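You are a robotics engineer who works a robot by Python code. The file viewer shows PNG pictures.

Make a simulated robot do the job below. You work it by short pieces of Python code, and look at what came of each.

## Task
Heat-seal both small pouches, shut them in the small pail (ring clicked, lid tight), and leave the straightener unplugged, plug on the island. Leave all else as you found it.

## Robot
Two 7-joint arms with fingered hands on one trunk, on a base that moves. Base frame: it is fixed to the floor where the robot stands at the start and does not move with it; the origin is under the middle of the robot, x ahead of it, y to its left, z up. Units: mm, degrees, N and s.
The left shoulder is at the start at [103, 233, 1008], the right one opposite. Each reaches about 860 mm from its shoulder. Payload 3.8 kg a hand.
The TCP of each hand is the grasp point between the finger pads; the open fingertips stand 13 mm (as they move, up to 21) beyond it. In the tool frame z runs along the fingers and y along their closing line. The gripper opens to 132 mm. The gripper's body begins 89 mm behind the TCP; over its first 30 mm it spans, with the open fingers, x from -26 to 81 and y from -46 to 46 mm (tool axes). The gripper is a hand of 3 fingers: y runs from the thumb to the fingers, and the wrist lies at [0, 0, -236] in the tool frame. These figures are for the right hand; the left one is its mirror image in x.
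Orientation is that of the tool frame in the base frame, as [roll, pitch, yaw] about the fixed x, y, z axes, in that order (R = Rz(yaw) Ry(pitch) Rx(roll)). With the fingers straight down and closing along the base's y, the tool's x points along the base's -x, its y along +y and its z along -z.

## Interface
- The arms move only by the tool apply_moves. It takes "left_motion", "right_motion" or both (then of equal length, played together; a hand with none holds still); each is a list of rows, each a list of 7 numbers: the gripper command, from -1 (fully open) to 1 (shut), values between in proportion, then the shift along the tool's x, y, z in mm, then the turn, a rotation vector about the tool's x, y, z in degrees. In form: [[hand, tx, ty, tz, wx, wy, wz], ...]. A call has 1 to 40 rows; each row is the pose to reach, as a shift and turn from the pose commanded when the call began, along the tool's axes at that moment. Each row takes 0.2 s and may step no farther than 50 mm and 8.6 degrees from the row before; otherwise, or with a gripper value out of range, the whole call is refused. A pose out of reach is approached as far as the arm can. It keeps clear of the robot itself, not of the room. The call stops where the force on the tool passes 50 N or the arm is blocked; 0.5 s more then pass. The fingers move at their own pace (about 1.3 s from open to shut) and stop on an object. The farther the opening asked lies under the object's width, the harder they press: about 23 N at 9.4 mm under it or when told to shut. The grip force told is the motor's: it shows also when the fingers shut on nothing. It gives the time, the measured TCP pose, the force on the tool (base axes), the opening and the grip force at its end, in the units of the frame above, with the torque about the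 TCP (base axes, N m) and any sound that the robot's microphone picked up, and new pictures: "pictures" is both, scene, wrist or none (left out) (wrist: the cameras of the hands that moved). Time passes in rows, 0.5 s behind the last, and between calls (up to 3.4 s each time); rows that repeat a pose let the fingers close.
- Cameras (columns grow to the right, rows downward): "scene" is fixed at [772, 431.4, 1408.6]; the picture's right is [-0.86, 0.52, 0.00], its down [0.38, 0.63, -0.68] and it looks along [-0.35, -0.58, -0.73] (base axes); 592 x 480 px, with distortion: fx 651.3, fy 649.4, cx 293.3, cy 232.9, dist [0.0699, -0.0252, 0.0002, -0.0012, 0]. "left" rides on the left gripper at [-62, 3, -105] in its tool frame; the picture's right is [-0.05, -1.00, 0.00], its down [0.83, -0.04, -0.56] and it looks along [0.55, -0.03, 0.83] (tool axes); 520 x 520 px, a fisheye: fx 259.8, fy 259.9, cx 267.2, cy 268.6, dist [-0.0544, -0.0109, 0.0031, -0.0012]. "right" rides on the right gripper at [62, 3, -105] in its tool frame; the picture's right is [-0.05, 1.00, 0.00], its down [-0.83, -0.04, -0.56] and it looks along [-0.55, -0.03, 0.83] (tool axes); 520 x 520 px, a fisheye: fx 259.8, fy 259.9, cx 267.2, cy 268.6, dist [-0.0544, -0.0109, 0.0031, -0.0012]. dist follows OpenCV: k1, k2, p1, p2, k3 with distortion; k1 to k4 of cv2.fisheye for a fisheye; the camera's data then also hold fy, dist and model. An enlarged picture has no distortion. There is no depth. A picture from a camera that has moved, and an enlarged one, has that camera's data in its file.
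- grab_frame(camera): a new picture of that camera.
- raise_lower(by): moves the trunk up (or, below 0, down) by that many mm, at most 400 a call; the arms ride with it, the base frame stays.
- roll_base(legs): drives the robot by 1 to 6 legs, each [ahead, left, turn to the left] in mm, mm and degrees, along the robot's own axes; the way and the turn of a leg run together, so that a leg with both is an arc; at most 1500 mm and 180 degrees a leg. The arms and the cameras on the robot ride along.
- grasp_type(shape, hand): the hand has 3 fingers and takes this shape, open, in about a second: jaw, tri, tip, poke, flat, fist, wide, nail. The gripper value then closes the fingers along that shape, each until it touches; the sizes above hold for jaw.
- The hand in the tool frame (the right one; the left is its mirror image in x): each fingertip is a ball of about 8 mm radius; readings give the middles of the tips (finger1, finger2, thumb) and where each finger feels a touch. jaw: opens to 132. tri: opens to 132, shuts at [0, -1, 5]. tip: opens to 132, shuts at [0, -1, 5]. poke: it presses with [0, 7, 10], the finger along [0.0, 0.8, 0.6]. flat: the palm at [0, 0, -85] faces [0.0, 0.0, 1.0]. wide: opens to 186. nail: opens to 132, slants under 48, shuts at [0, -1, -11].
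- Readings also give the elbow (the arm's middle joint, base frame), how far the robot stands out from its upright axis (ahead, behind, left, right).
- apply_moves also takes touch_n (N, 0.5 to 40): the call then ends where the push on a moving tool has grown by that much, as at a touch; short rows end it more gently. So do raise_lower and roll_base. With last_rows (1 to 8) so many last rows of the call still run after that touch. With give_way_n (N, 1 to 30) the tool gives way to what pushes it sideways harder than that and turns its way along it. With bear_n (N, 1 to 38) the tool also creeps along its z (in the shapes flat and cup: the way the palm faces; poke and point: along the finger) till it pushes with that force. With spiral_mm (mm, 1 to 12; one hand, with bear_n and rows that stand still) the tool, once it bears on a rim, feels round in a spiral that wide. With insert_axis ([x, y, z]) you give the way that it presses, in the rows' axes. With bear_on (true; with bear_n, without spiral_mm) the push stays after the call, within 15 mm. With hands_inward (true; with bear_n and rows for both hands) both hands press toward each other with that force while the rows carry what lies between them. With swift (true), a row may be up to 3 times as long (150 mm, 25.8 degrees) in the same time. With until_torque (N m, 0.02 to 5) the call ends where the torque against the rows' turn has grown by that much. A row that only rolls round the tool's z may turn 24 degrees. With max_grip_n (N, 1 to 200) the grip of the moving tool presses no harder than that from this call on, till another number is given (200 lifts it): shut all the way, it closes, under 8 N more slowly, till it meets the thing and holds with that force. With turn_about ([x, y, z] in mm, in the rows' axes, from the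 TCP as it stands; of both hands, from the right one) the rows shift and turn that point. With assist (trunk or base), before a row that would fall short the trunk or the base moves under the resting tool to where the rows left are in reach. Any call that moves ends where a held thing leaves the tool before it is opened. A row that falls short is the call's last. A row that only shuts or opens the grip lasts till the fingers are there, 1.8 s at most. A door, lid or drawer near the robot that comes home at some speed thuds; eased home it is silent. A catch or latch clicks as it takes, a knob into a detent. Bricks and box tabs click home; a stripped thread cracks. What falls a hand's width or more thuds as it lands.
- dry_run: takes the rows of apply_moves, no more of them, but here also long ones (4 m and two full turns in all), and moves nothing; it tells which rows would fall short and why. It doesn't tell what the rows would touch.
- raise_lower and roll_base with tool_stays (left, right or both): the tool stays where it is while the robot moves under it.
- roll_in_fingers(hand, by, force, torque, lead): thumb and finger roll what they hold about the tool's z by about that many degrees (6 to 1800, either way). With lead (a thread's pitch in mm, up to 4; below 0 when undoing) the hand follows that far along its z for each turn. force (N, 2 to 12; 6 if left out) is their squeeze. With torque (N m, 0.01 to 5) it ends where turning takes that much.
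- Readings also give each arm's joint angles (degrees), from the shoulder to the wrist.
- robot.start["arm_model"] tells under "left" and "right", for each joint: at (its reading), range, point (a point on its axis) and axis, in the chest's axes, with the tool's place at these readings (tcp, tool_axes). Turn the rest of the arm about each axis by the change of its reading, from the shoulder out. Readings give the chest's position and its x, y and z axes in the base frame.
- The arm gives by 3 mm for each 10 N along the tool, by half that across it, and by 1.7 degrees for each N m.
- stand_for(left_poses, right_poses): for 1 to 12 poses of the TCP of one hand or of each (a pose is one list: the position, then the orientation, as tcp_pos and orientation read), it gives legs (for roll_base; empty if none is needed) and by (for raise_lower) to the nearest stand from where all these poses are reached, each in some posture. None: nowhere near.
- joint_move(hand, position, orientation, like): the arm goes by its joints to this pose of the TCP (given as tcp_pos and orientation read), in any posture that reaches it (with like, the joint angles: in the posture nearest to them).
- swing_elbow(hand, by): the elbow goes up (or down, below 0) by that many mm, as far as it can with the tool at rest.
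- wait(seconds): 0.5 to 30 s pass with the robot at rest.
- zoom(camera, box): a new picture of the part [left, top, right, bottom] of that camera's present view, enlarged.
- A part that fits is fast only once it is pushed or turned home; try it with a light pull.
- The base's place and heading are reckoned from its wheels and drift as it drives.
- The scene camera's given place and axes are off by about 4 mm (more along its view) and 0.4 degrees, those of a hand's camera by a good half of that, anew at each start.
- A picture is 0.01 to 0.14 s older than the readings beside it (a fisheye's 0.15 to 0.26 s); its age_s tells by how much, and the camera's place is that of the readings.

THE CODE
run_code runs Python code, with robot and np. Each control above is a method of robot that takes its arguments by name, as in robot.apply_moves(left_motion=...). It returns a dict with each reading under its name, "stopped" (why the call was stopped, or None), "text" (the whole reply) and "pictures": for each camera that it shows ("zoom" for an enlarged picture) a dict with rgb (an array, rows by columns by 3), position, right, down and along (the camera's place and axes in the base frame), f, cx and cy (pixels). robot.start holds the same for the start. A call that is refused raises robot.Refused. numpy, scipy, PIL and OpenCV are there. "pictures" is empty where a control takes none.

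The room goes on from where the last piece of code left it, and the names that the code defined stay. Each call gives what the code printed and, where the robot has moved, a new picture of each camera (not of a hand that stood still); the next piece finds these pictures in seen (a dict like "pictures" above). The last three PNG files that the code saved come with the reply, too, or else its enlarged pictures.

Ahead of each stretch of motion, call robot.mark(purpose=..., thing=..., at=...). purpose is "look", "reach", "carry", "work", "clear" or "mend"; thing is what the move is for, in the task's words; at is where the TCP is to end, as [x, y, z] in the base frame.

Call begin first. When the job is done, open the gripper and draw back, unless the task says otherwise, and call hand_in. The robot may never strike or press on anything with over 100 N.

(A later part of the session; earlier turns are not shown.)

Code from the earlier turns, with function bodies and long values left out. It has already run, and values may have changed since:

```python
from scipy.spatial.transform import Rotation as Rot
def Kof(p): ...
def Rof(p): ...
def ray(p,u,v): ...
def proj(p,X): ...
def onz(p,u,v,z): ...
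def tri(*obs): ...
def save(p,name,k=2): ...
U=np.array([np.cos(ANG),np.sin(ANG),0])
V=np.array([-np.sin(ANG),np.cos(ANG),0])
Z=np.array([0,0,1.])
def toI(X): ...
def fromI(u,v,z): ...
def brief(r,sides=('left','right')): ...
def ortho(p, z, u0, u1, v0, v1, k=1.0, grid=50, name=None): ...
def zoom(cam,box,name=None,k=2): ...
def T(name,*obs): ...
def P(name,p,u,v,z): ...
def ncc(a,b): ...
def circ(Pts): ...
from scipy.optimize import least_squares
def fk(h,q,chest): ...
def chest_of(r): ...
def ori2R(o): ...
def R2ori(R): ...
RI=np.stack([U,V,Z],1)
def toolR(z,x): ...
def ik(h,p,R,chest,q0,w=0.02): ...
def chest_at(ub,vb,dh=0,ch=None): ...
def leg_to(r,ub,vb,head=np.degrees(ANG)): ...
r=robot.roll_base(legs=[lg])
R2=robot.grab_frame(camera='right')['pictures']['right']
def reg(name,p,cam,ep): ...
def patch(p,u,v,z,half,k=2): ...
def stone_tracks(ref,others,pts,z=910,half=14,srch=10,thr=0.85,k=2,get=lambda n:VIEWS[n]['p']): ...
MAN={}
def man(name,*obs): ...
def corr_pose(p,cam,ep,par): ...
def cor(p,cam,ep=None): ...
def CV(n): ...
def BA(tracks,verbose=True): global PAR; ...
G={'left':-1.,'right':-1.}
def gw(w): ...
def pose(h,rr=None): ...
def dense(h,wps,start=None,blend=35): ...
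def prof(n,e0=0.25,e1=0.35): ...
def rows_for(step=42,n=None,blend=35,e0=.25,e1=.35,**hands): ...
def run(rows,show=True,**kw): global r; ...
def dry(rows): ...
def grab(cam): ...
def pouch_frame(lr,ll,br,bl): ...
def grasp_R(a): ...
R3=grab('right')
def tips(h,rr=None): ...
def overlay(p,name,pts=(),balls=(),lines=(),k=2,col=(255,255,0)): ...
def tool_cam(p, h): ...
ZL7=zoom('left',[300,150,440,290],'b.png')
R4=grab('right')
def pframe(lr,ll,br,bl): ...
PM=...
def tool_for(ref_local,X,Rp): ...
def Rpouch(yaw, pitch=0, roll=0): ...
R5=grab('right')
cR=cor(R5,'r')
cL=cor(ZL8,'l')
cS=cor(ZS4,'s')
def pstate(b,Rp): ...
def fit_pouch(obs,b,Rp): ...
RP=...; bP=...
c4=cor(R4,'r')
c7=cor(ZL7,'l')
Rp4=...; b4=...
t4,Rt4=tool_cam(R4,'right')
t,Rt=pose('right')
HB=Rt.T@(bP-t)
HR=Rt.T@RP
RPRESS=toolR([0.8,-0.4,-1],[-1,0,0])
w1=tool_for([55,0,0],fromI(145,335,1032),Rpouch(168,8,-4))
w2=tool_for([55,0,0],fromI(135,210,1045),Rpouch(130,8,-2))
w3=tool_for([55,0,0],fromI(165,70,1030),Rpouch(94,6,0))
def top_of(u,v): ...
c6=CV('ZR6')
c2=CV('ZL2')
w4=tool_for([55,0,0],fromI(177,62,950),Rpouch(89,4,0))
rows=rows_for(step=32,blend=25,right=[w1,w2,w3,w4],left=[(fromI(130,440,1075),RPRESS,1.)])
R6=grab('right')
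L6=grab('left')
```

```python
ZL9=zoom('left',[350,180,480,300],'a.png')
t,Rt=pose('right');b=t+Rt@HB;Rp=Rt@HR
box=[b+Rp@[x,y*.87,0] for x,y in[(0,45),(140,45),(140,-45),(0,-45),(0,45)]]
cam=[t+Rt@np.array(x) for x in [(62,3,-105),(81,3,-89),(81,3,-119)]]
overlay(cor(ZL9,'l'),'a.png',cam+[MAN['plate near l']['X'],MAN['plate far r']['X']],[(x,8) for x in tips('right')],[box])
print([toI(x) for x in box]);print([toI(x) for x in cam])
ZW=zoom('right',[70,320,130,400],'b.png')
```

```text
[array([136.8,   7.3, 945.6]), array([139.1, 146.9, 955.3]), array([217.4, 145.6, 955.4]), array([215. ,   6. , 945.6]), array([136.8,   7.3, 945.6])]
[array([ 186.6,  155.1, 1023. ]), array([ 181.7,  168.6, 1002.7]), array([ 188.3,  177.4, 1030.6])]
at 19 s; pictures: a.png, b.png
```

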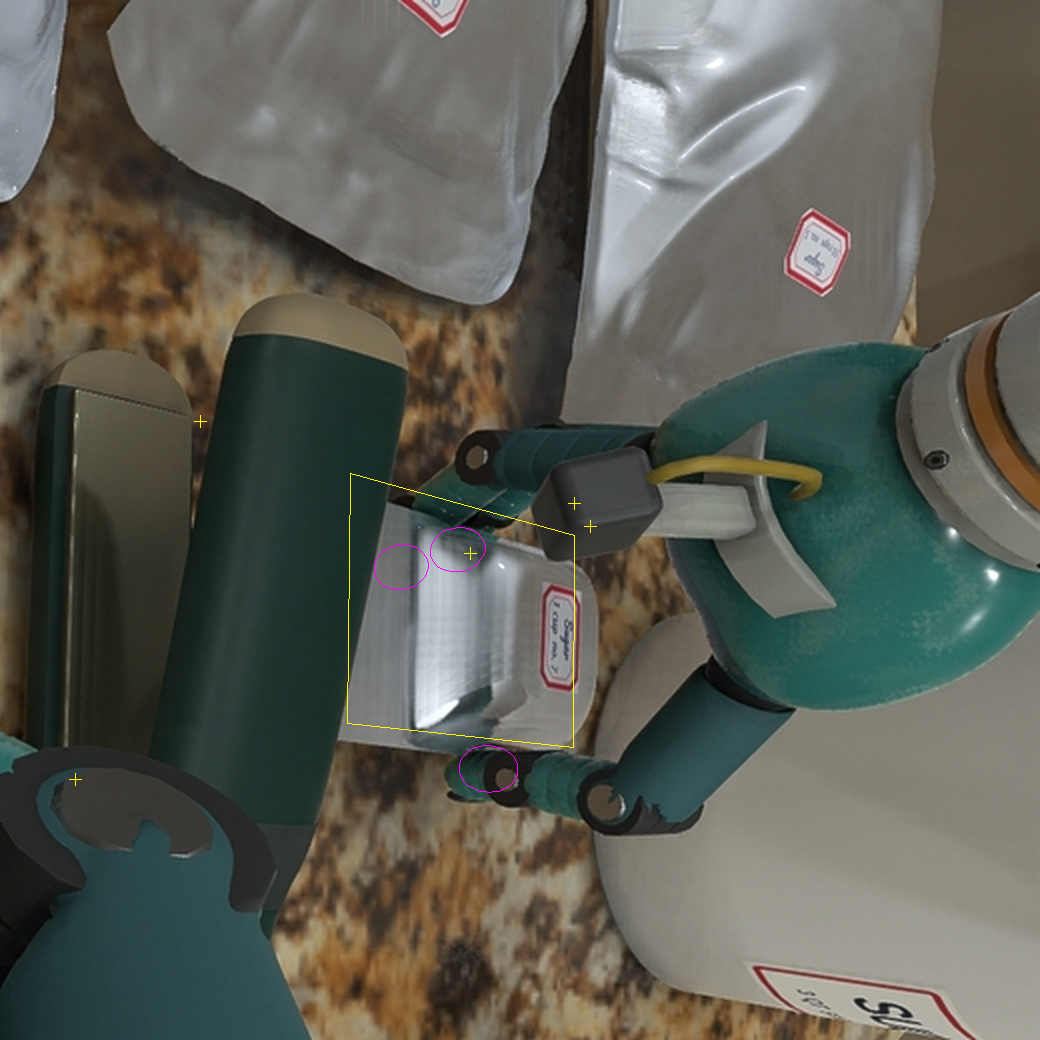

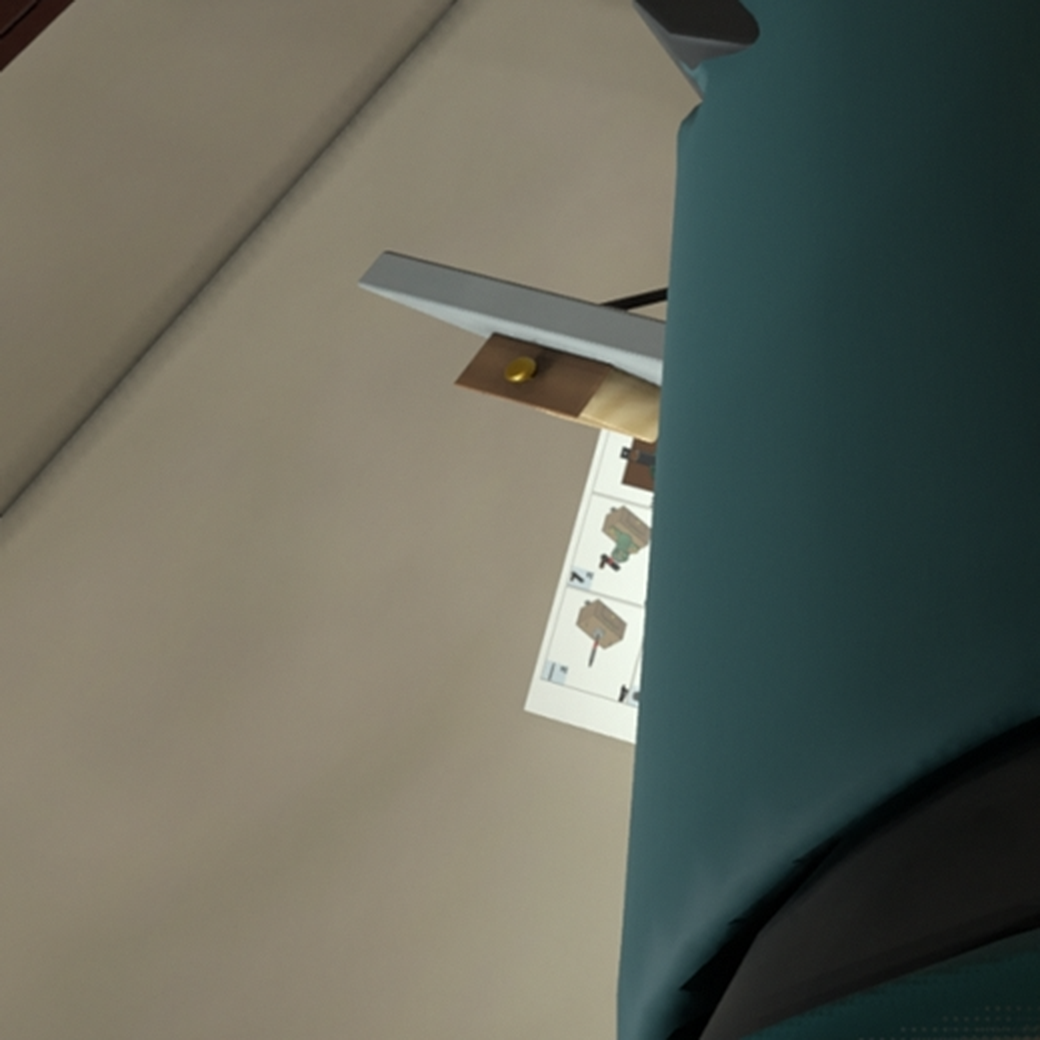

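```python
cR=cor(R6,'r');cL=cor(ZL9,'l')
bP,RP=fit_pouch([(cR,'lr',323,170),(cR,'ll',865,209),(cR,'nr',481,577),(cR,'nl',646,606),(cR,'fl',634,655),
 (cL,'nl',543,581),(cL,'nr',539,688),(cL,'fl',583,589),(cL,'fr',579,693)],b,Rp)
pstate(bP,RP)
for nm,uv in [('plate far l',(77,389)),('plate far r',(191,415))]: P(nm,cL,*uv,931.5)
for nm,uv in [('near edge',(345,739)),('near edge',(410,749)),('far edge',(392,503)),('far edge',(412,510))]: P(nm,cL,*uv,954)
```

```text
res [1.  0.6 2.4 2.2 3.4 3.5 1.4 2.3 0.4 3.5] scale y,z,x % [-2.2 14.5  8.6]
ypr [88.6  6.8 -2.4] {'lr': array([132.4, 136.1, 946.8]), 'll': array([222.3, 133.4, 950.5]), 'br': array([128.9,  -2.8, 930.2]), 'bl': array([218.8,  -5.5, 933.9])}
in hand [-63.5  10.7  29.1] [  0.2  24.  164.1]
touch [ 89.6 -36.5   6.8]
touch [ 57.1 -25.8  -5.1]
touch [68.5 42.2  9.9]
tip [ 79.4 -22.7 -15.6]
tip [ 57.3 -31.5  -7.7]
tip [68.4 47.8 10.5]
plate far l [236.5 234.  931.5]
plate far r [236.  186.1 931.5]
near edge [134.1 145.6 954. ]
near edge [132.1 114.1 954. ]
far edge [210.8 122.9 954. ]
far edge [209.8 112.9 954. ]
at 19 s; pictures: none, as the robot has not moved
```

```python
p,Rr=tool_for([140,0,0],fromI(183,212,950),Rpouch(89,3,0));print(toI(p))
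robot.mark(purpose='carry',thing='small pouch no. 7',at=[float(x) for x in p])
run(rows_for(step=12,right=[(p,Rr)]),touch_n=4)
ZL10=zoom('left',[340,180,460,300],'a.png');R7=grab('right');save(R7,'b.png')
```

```text
[169.8 130.6 939.7]
t 21.6 stopped None
right I [169.9 131.7 939.4] pos [688.7, -264.6, 939.4] ori [-165.7, 17.7, 63.2] F [-0.6, 0.4, -1.8] T [0.02, 0.01, 0.0] w 60.6 gf 15.2 
   q [96.5, 42.6, -88.9, 75.8, 98.2, -99.3, 49.1] elbow [  17.    -3.4 1222.6]
base [374.5, 155.0, -31.7] chest [362.4, 164.8, 1180.5] trunk [-478.0, 4.0]
  > right_touch: [[11.1, 44.6, -22.3], [-11.6, 37.5, 4.2], [0.8, -31.8, 3.1]]
at 22 s; pictures: scene, right, a.png, b.png
```

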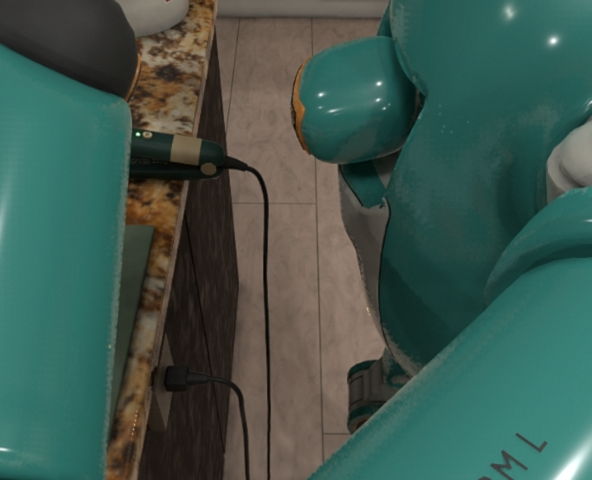

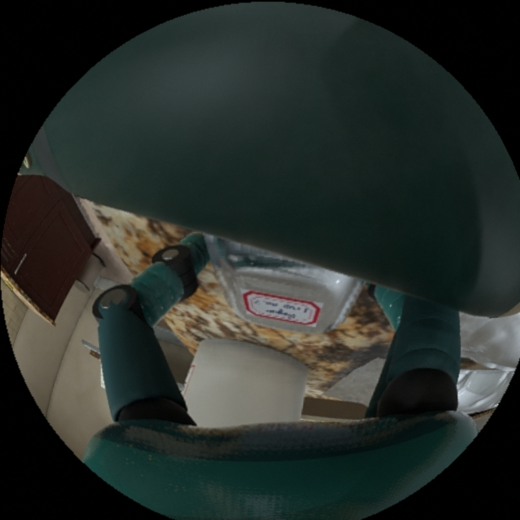

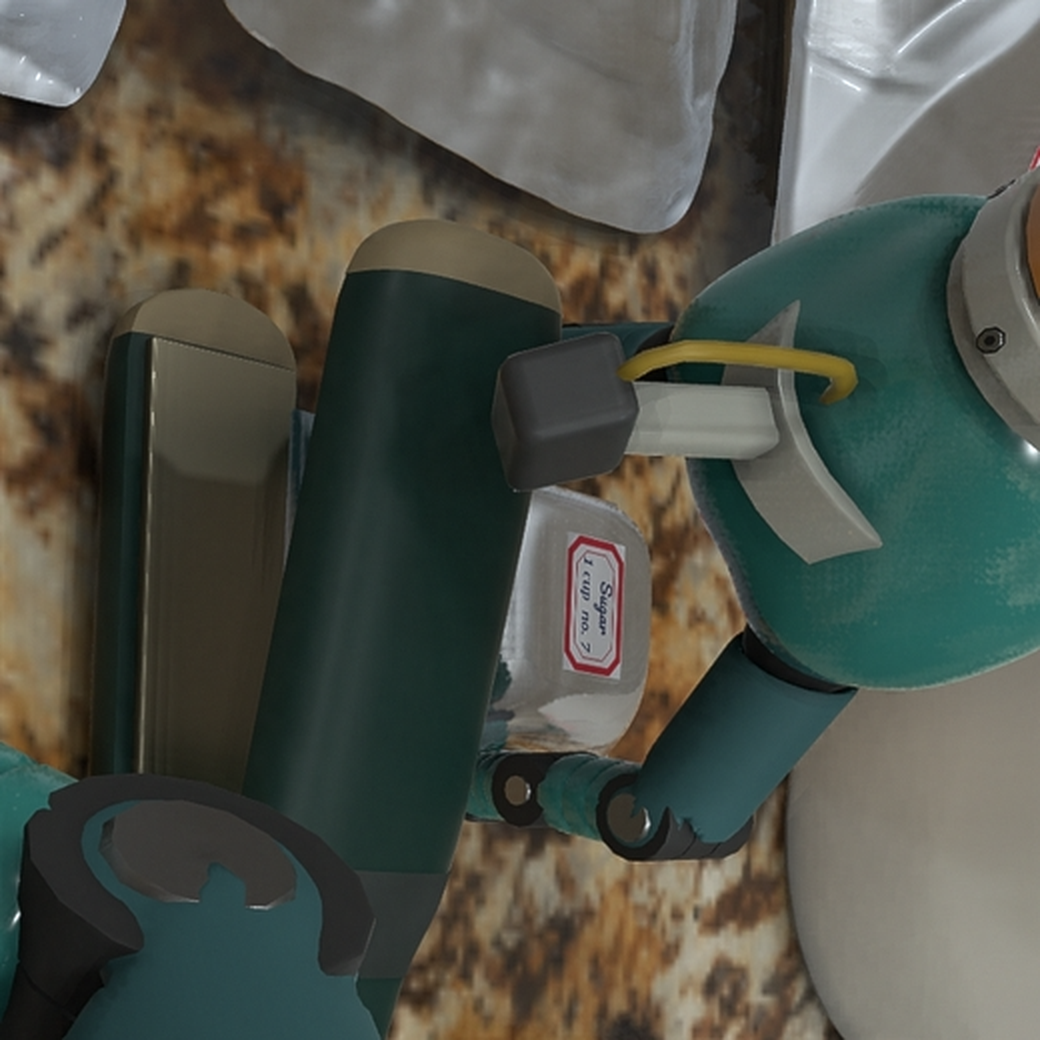

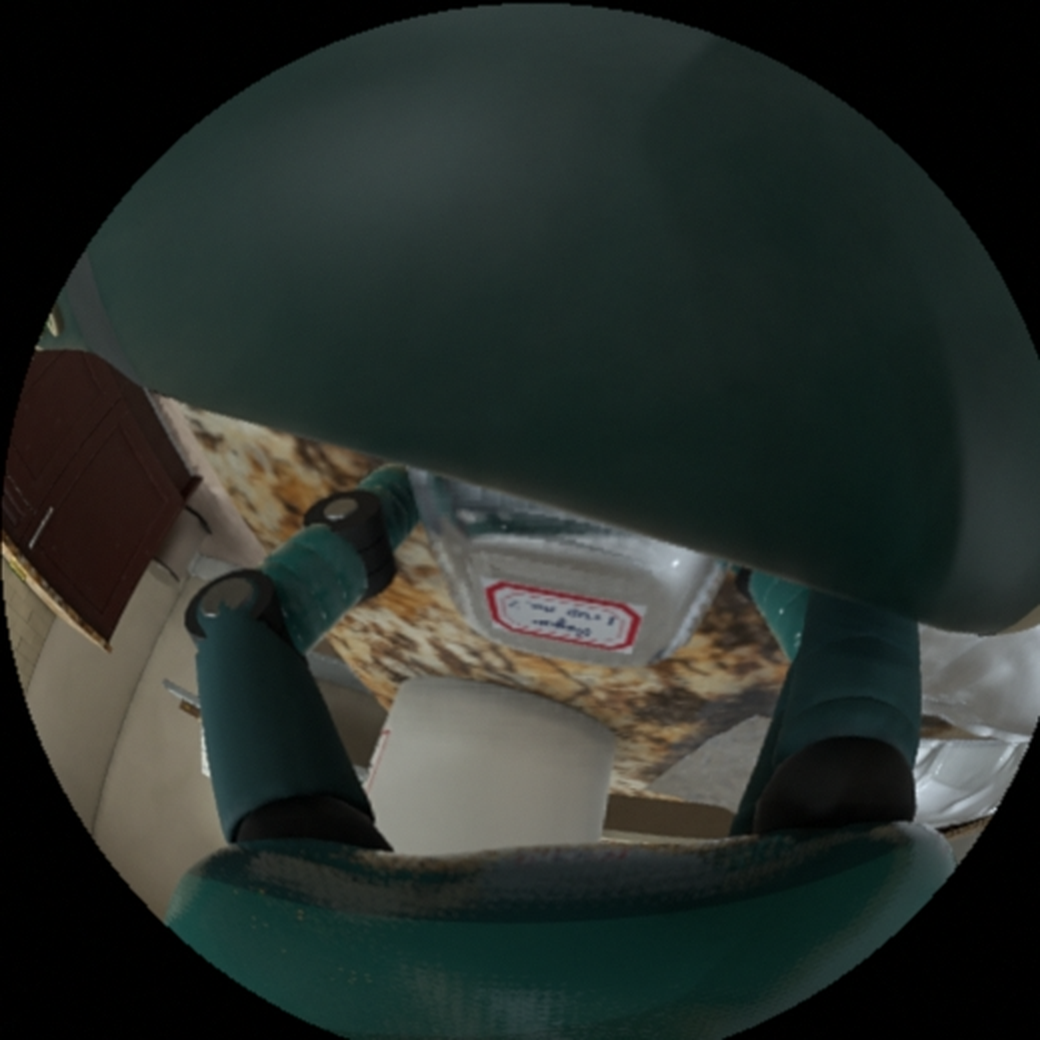

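```python
def inhand(p,h,cam,u,v,xplane):
    t,Rt=tool_cam(p,h);o,d=ray(cor(p,cam),u/2,v/2);o=Rt.T@(o-t);d=Rt.T@d;return o+d*(xplane-o[0])/d[0]
for nm,p,uvs in [('132',R2,[(240,518),(220,597),(858,450),(897,526)]),('103',R3,[(270,512),(213,600),(838,445),(900,525)]),('61',R5,[(338,510),(222,594),(790,445),(877,518)])]:
    print(nm,[inhand(p,'right','r',*uv,x) for uv,x in zip(uvs,[10,11,21,23])])
print('shut',[inhand(L6,'left','l',*uv,x) for uv,x in zip([(604,499),(745,576),(424,437),(298,507)],[-10,-11,-21,-23])])
print('tips',toI(tips('right')))
P('lip corner',cor(ZL10,'l'),293,409,950)
t,Rt=pose('right')
robot.mark(purpose='carry',thing='small pouch no. 7',at=[float(x) for x in t-Z*4])
run(rows_for(n=4,e0=0,e1=0.01,right=[(t-Z*5,Rt)]),touch_n=2);print('tips',toI(tips('right')))
```

```text
132 [array([ 10. , -68.6, -21.8]), array([ 11. , -56.2, -51.9]), array([ 21. ,  65.9, -26.9]), array([ 23. ,  53. , -58.7])]
103 [array([ 10. , -60.5, -20.2]), array([ 11. , -57.5, -52.8]), array([ 21. ,  61.8, -24.6]), array([ 23. ,  53.9, -58.5])]
61 [array([ 10. , -42.2, -22. ]), array([ 11. , -56.2, -51.1]), array([ 21. ,  49.4, -25.1]), array([ 23. ,  50.4, -56.3])]
shut [array([-10. , -13.3, -15.6]), array([-11. , -35. , -41.8]), array([-21. ,  23.5, -12. ]), array([-23. ,  38. , -43.6])]
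tips [[203.9 142.1 922.5]
 [211.8 119.1 928.5]
 [132.2 130.7 944.5]]
lip corner [217.8 208.5 950. ]
t 23.0 stopped stopped in row 4 (right hand): the force on the tool changed by as much as was asked; the commanded pose now lies on the row's line, as far along as the tool got
right I [169.8 132.  936.6] pos [688.7, -264.3, 936.6] ori [-165.8, 17.5, 63.2] F [-0.5, -0.5, -2.0] T [-0.01, -0.02, 0.02] w 60.6 gf 14.6 
   q [96.3, 42.5, -88.9, 75.7, 98.0, -99.0, 49.1] elbow [  15.3   -2.8 1217.2]
base [374.5, 155.0, -31.7] chest [362.3, 164.7, 1180.5] trunk [-478.0, 3.0]
  > right_touch: [[11.0, 43.7, -22.0], [-11.9, 36.4, 4.2], [0.6, -32.3, 3.2]]
tips [[202.6 141.6 920.2]
 [211.7 119.4 925.7]
 [132.  130.9 941.7]]
at 23 s; pictures: scene
```

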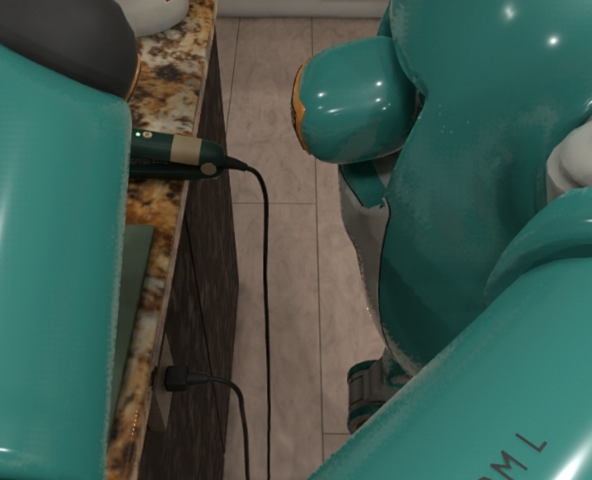

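```python
aI=Rpouch(89)[:,0]
def lean_R(a,deg):
    L=np.radians(deg);z=-Z*np.cos(L)-a*np.sin(L);x=a*np.cos(L)-Z*np.sin(L);return np.stack([x,np.cross(z,x),z],1)
t,Rt=pose('right');G['right']=gw(62)
Rmid=Rot.from_matrix([Rt,lean_R(aI,14)]).mean().as_matrix()
robot.mark(purpose='clear',thing='small pouch no. 7',at=[float(x) for x in fromI(177,130,938)])
run(rows_for(n=8,e0=0,e1=0.01,blend=5,right=[(fromI(173,133,935),Rmid,gw(76)),(fromI(177,133,934),lean_R(aI,14),gw(98)),(fromI(177,130,938),lean_R(aI,8),gw(110))]))
print(r['right_fingertips'])
ZL11=zoom('left',[340,180,460,300],'a.png');R8=grab('right');save(R8,'b.png')
```

```text
t 25.1 stopped None
right I [178.  128.4 938.5] pos [693.9, -271.6, 938.5] ori [179.9, 7.8, 57.7] F [-0.3, -0.4, -0.4] T [0.02, 0.0, -0.03] w 108.3 gf 0.1 
   q [93.7, 54.2, -84.7, 91.9, 92.1, -85.4, 57.8] elbow [  -8.8  -66.6 1226.1]
base [374.5, 155.0, -31.7] chest [362.2, 164.8, 1180.5] trunk [-478.0, 3.0]
[[12.9, 63.8, 4.1], [-12.0, 61.7, 6.2], [-0.3, -63.9, 4.7]]
at 25 s; pictures: scene, right, a.png, b.png
```

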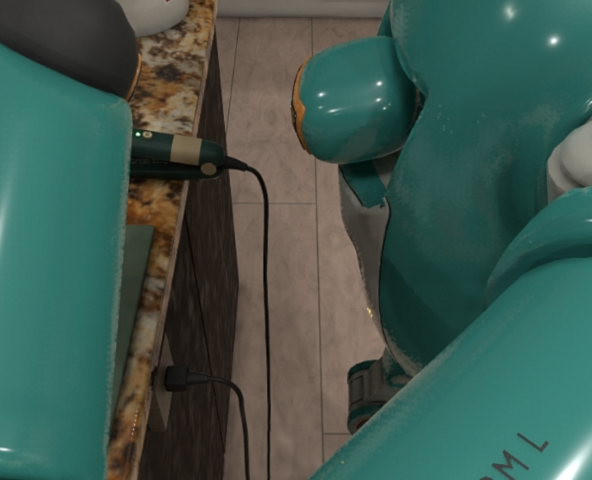

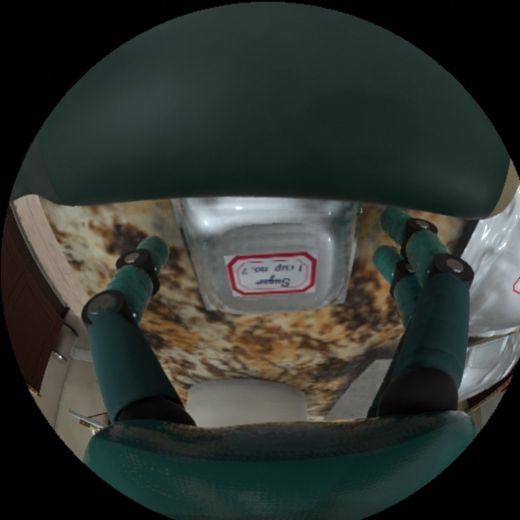

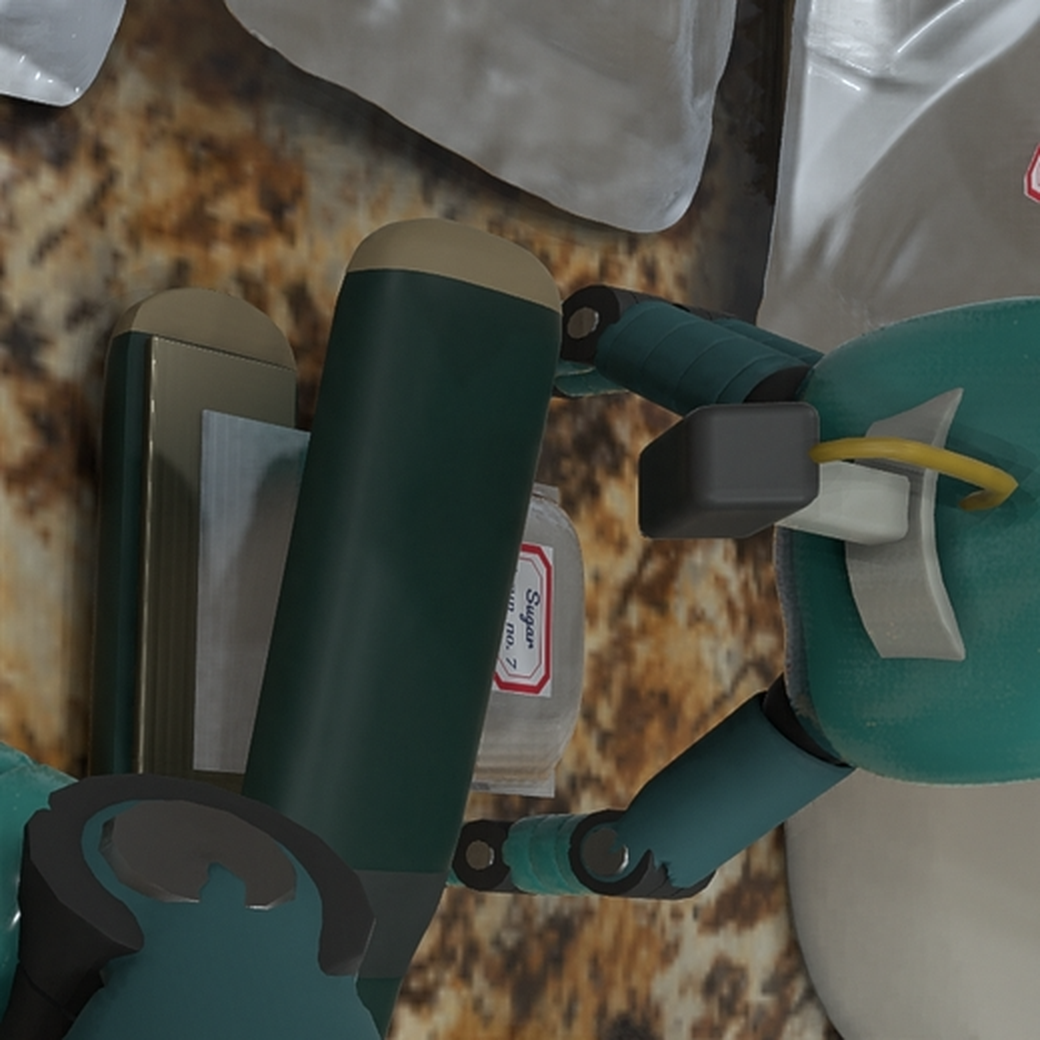

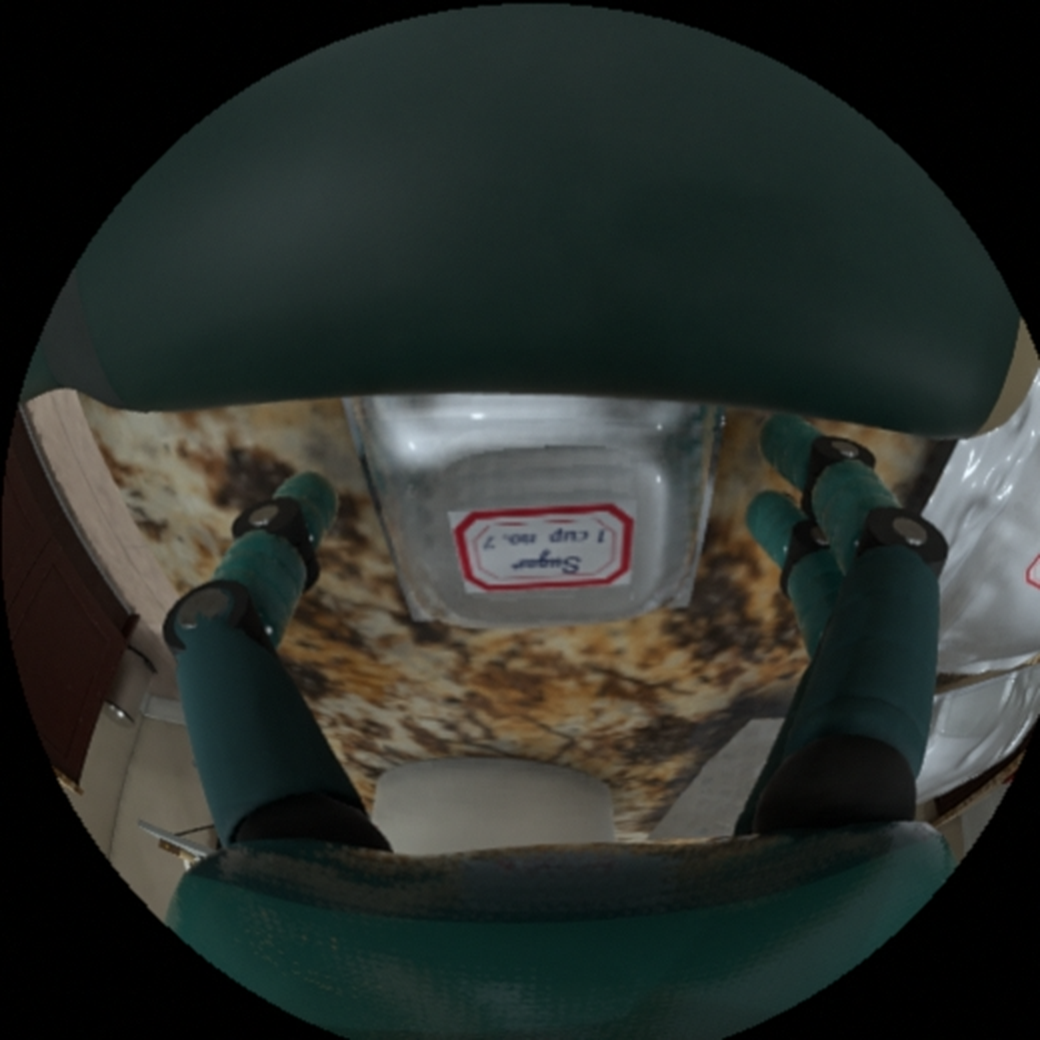

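```python
cL=cor(ZL11,'l');cR=cor(R8,'r')
for z in (932,935): P('lip far',cL,203,409,z);P('lip near',cL,193,769,z)
P('plate far l',cL,153,336,931.5);P('plate l',cL,141,770,931.5)
T('bot near',(cL,555,796),(cR,411,620));T('bot far',(cL,560,487),(cR,691,605));T('label fr',(cL,551,698),(cR,463,595));T('label fl',(cL,553,545),(cR,632,586))
zt=np.array([0.8,-0.4,-1]);zt/=np.linalg.norm(zt);yt=np.array([0.4,0.8,0]);yt/=np.linalg.norm(yt)
RPRESS=toolR(zt,np.cross(yt,zt))
tip_l=np.array([12.5,2,4.])   # lowest fingertip of the shut left hand
def press_tcp(u,v,ztop): return fromI(u,v,ztop+8)-RPRESS@tip_l
pp=press_tcp(140,209,988+14);print(toI(pp))
rows=rows_for(step=36,left=[(pp+V*45+Z*30-U*10,RPRESS),(pp,RPRESS)]);dry(rows)
q,e1,e2=ik('left',pp,RPRESS,chest_of(r),np.array(r['left_joint angles']));print(q,[toI(x) for x in fk('left',q,chest_of(r))[2]][3:],'right',[toI(x) for x in fk('right',r['right_joint angles'],chest_of(r))[2]][3:])
```

```text
lip far [220.8 218.1 932. ]
lip near [131.1 220.1 932. ]
lip far [219.6 221.3 935. ]
lip near [131.  223.3 935. ]
plate far l [236.7 234.3 931.5]
plate l [130.3 236.4 931.5]
bot near [129.1  65.7 922.2] [0.3, 0.3]
bot far [222.4  75.9 931. ] [3.7, 3.7]
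label fr [155.5  96.  939.7] [0.1, 0.1]
label fl [201.8  91.5 936.9] [2.8, 2.8]
[ 145.1  204.2 1021.3]
9 rows: every row is in reach
left fingertips at the last pose, as now bent (base frame): [[714.0, -199.0, 1027.0], [705.0, -184.0, 1011.0], [706.0, -192.0, 1020.0]]
[  99.7   27.1  -76.8  108.2 -128.5   76.7   -8.3] [array([  34.5,  571.4, 1219.1]), array([  44.5,  472.4, 1213.3]), array([   4.1,  274.6, 1197.5]), array([  36.9,  258.2, 1156.5])] right [array([  -9.2,  -65.5, 1226.8]), array([  67.7,   -3.7, 1211.4]), array([ 178.2,  161.1, 1172.1]), array([ 178.1,  153.6, 1117.6])]
at 25 s; pictures: scene
```

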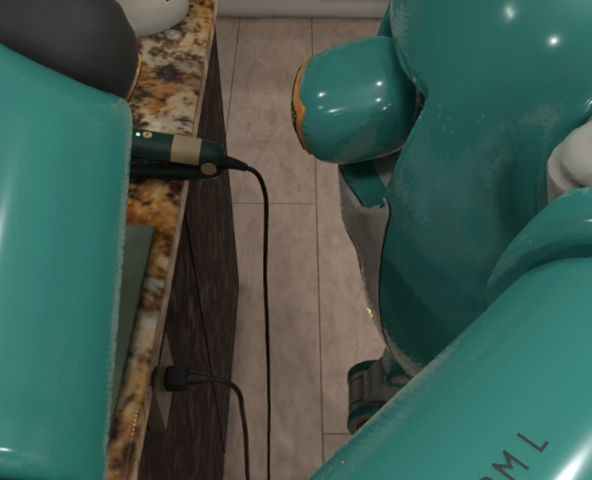

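```python
P('bot near',cR,411,620,935);P('bot far',cR,691,605,935)
for uv in [(463,595),(632,586),(448,511),(636,502)]: P('label',cR,*uv,956)
P('bot near L',cL,555,796,935);P('bot far L',cL,560,487,935);P('label L',cL,551,698,956);P('label L',cL,553,545,956)
for uv in [(150,409),(560,393),(950,436)]: P('top arm edge',cR,*uv,{150:968,560:981,950:992}[uv[0]])
```

```text
bot near [134.8  80.2 935. ]
bot far [224.8  79.3 935. ]
label [160.  113.2 956. ]
label [200.6 112.7 956. ]
label [161.3 138.7 956. ]
label [200.3 137.8 956. ]
bot near L [128.6  86.9 935. ]
bot far L [216.8  84.4 935. ]
label L [153.  122.2 956. ]
label L [192.9 121.3 956. ]
top arm edge [108.  179.2 968. ]
top arm edge [185.3 175.1 981. ]
top arm edge [241.6 174.9 992. ]
at 25 s; pictures: none, as the robot has not moved
```

```python
robot.mark(purpose='reach',thing='straightener',at=[float(x) for x in pp])
run(rows)
L7=grab('left');save(L7,'a.png');R9=grab('right');save(R9,'b.png')
```

```text
t 27.4 stopped None
left I [ 147.1  205.1 1020.2] pos [707.3, -190.0, 1020.2] ori [179.8, 41.8, 121.9] F [0.6, -0.5, 0.2] T [0.03, 0.02, 0.0] w 0.2 gf 23.3 
   q [97.8, 26.5, -75.3, 107.9, -129.5, 78.0, -9.6] elbow [  33.7  571.8 1212. ]
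base [374.5, 155.0, -31.7] chest [361.3, 165.7, 1181.1] trunk [-478.0, 3.0]
at 27 s; pictures: scene, left, a.png, b.png
```

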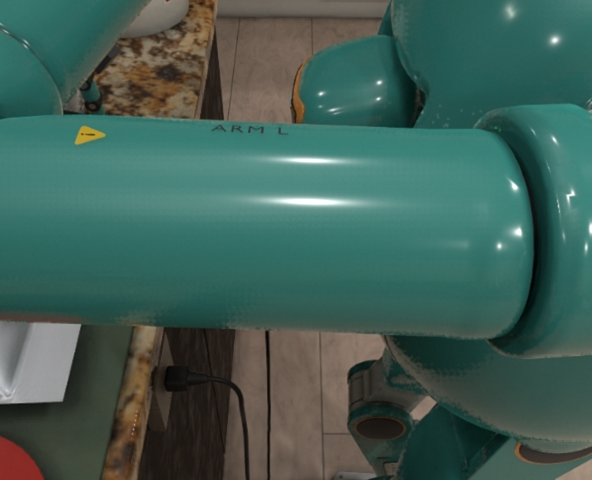

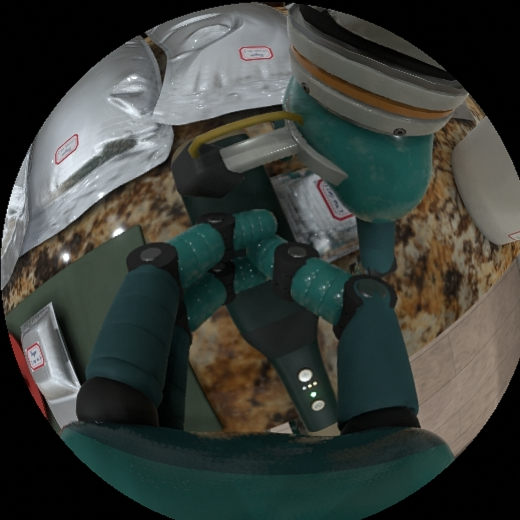

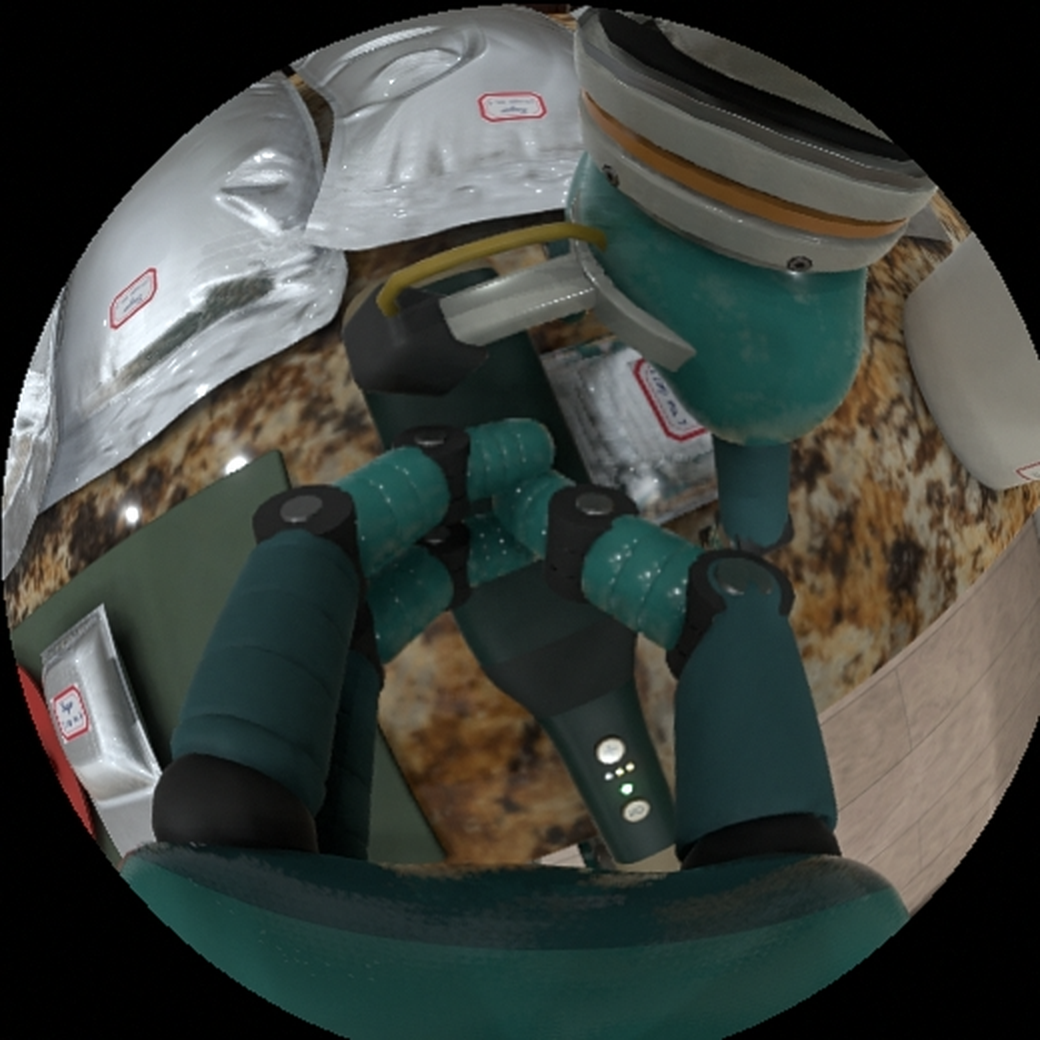

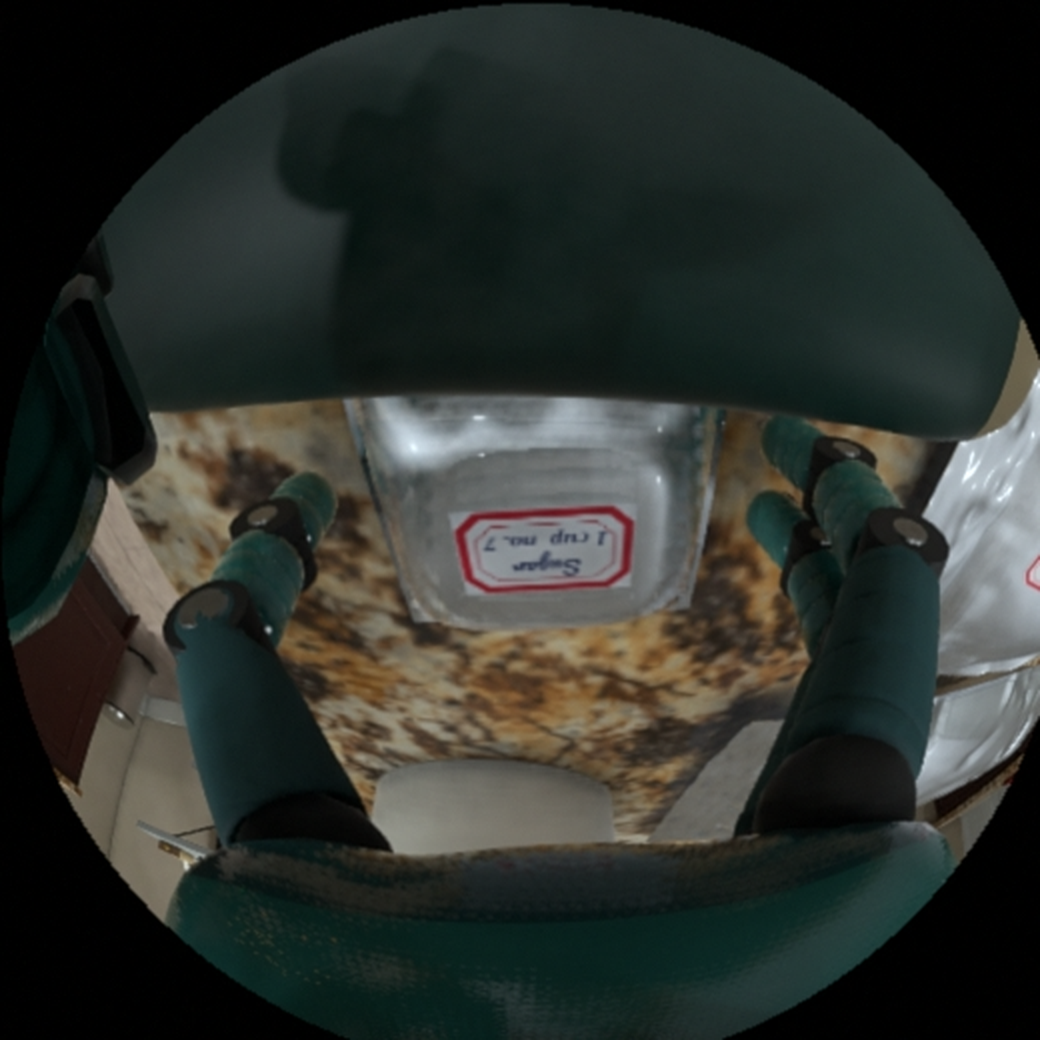

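```python
def rel_rows(h,offs,g=None):
    t,Rt=pose(h);return {h+'_motion':[[G[h] if g is None else g]+[float(x) for x in Rt.T@np.array(o)]+[0.,0.,0.] for o in offs]}
PRE_L=pose('left')[0].copy()
offs=[]
for d in list(np.arange(5,41,5.))+list(np.arange(41.3,60,1.3)):
    offs.append(-Z*d+U*(max(0,d-13)*0.28-1*min(d/13,1))-V*(max(0,d-46)*0.14+1*min(d/13,1)))
robot.mark(purpose='work',thing='straightener',at=[float(x) for x in PRE_L+offs[-8]])
run(rel_rows('left',offs),touch_n=20);T_PRESS=r['time_s']
print('moved',toI(pose('left')[0])-toI(PRE_L),'F(I)',RI.T@r['left_contact_force'],toI(tips('left')))
save(grab('left'),'a.png');save(grab('right'),'b.png')
```

```text
t 32.5 stopped None
left I [158.5 202.5 969. ] pos [715.7, -198.2, 969.0] ori [179.9, 42.2, 122.2] F [0.2, 4.1, 16.5] T [0.15, 0.08, -0.03] w 0.2 gf 22.7 
   q [94.1, 24.7, -80.2, 104.7, -135.6, 73.3, -8.4] elbow [  33.3  569.7 1183.5]
base [374.5, 155.0, -31.7] chest [363.0, 165.9, 1179.6] trunk [-478.0, 3.0]
  > left_touch: [-, [12.1, -2.7, 6.8], -]
  > heard: click
moved [ 11.4  -2.6 -51.2] F(I) [-2.   3.6 16.5] [[169.1 199.5 973.8]
 [151.  206.6 959.5]
 [158.4 200.3 968.5]]
at 33 s; pictures: scene, left, a.png, b.png
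```

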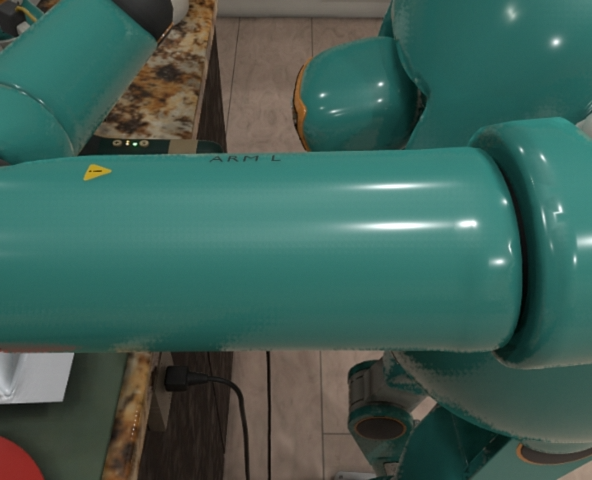

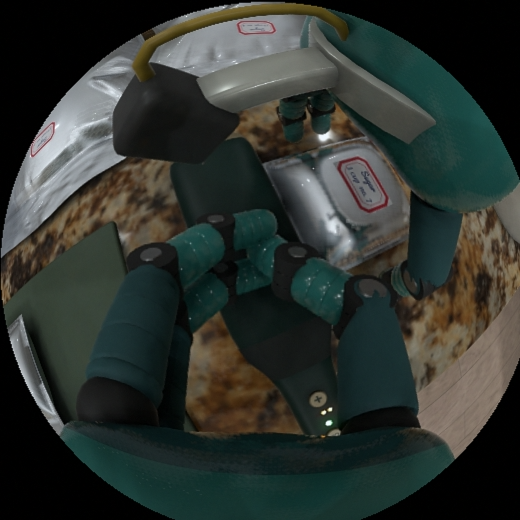

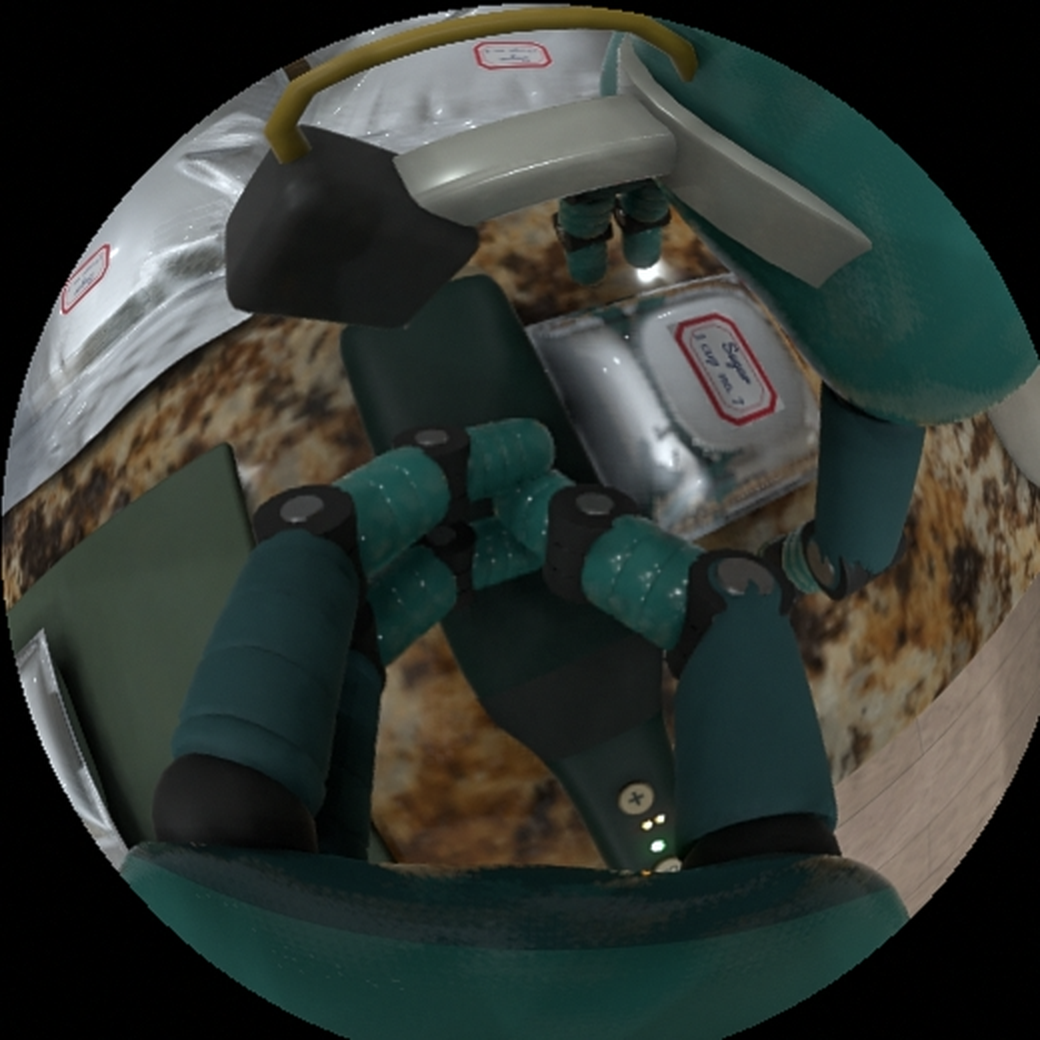

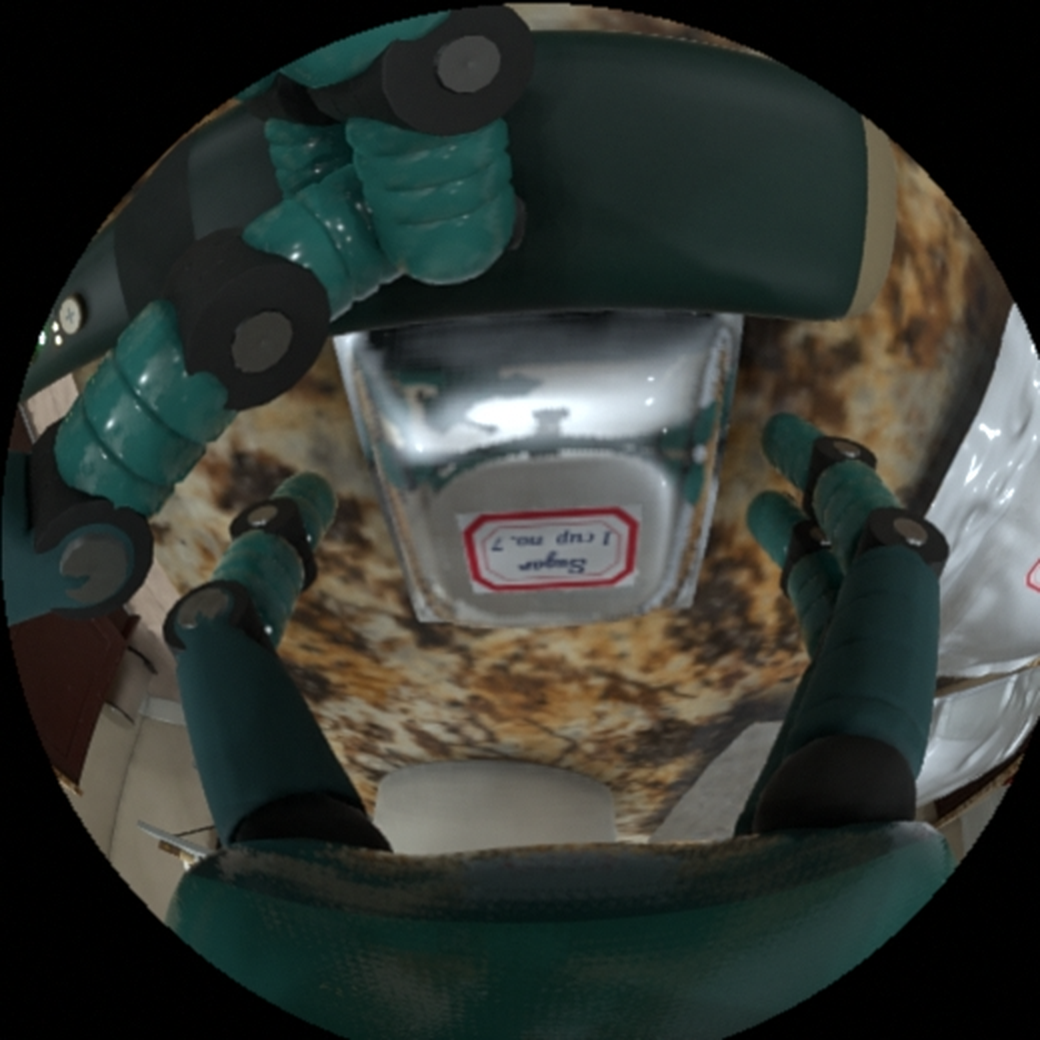

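```python
o=-Z*2+U*0.4
run(rel_rows('left',[o*0.5]+[o]*13));print('F(I)',RI.T@r['left_contact_force'],'held',r['time_s']-T_PRESS)
ZH=zoom('left',[280,360,370,440],'c.png')
t,Rt=pose('left')
robot.mark(purpose='clear',thing='straightener',at=[float(x) for x in fromI(125,345,1040)])
run(rows_for(step=22,blend=15,e0=0.3,left=[(t+Z*50-U*11,RPRESS),(fromI(125,345,1040),RPRESS)]))
L8=grab('left');save(L8,'a.png');save(grab('right'),'b.png')
```

```text
t 35.4 stopped None
left I [158.7 202.3 968.8] pos [715.8, -198.4, 968.8] ori [179.9, 42.2, 122.1] F [0.5, 5.0, 18.3] T [0.15, 0.07, -0.03] w 0.2 gf 23.1 
   q [94.0, 24.7, -80.2, 104.6, -135.8, 73.3, -8.4] elbow [  33.3  569.7 1183.5]
base [374.5, 155.0, -31.7] chest [362.9, 166.0, 1179.6] trunk [-478.0, 3.0]
  > left_mean force: [0.94, 4.92, 18.25]
  > left_touch: [-, [13.2, -2.2, 5.6], -]
  > right_mean force: [0.03, -0.08, 0.08]
F(I) [-2.2  4.5 18.3] held 2.8999999999999986
t 38.2 stopped None
left I [ 126.2  344.1 1032.1] pos [761.7, -60.4, 1032.1] ori [180.0, 41.5, 122.2] F [-0.1, 0.1, -0.2] T [-0.01, 0.04, 0.01] w 0.2 gf 23.0 
   q [92.4, 52.1, -72.6, 130.8, -126.7, 75.5, -11.8] elbow [   1.9  711.7 1222.3]
base [374.5, 155.0, -31.7] chest [362.7, 163.9, 1181.0] trunk [-478.0, 3.0]
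at 38 s; pictures: scene, left, c.png, a.png, b.png
```

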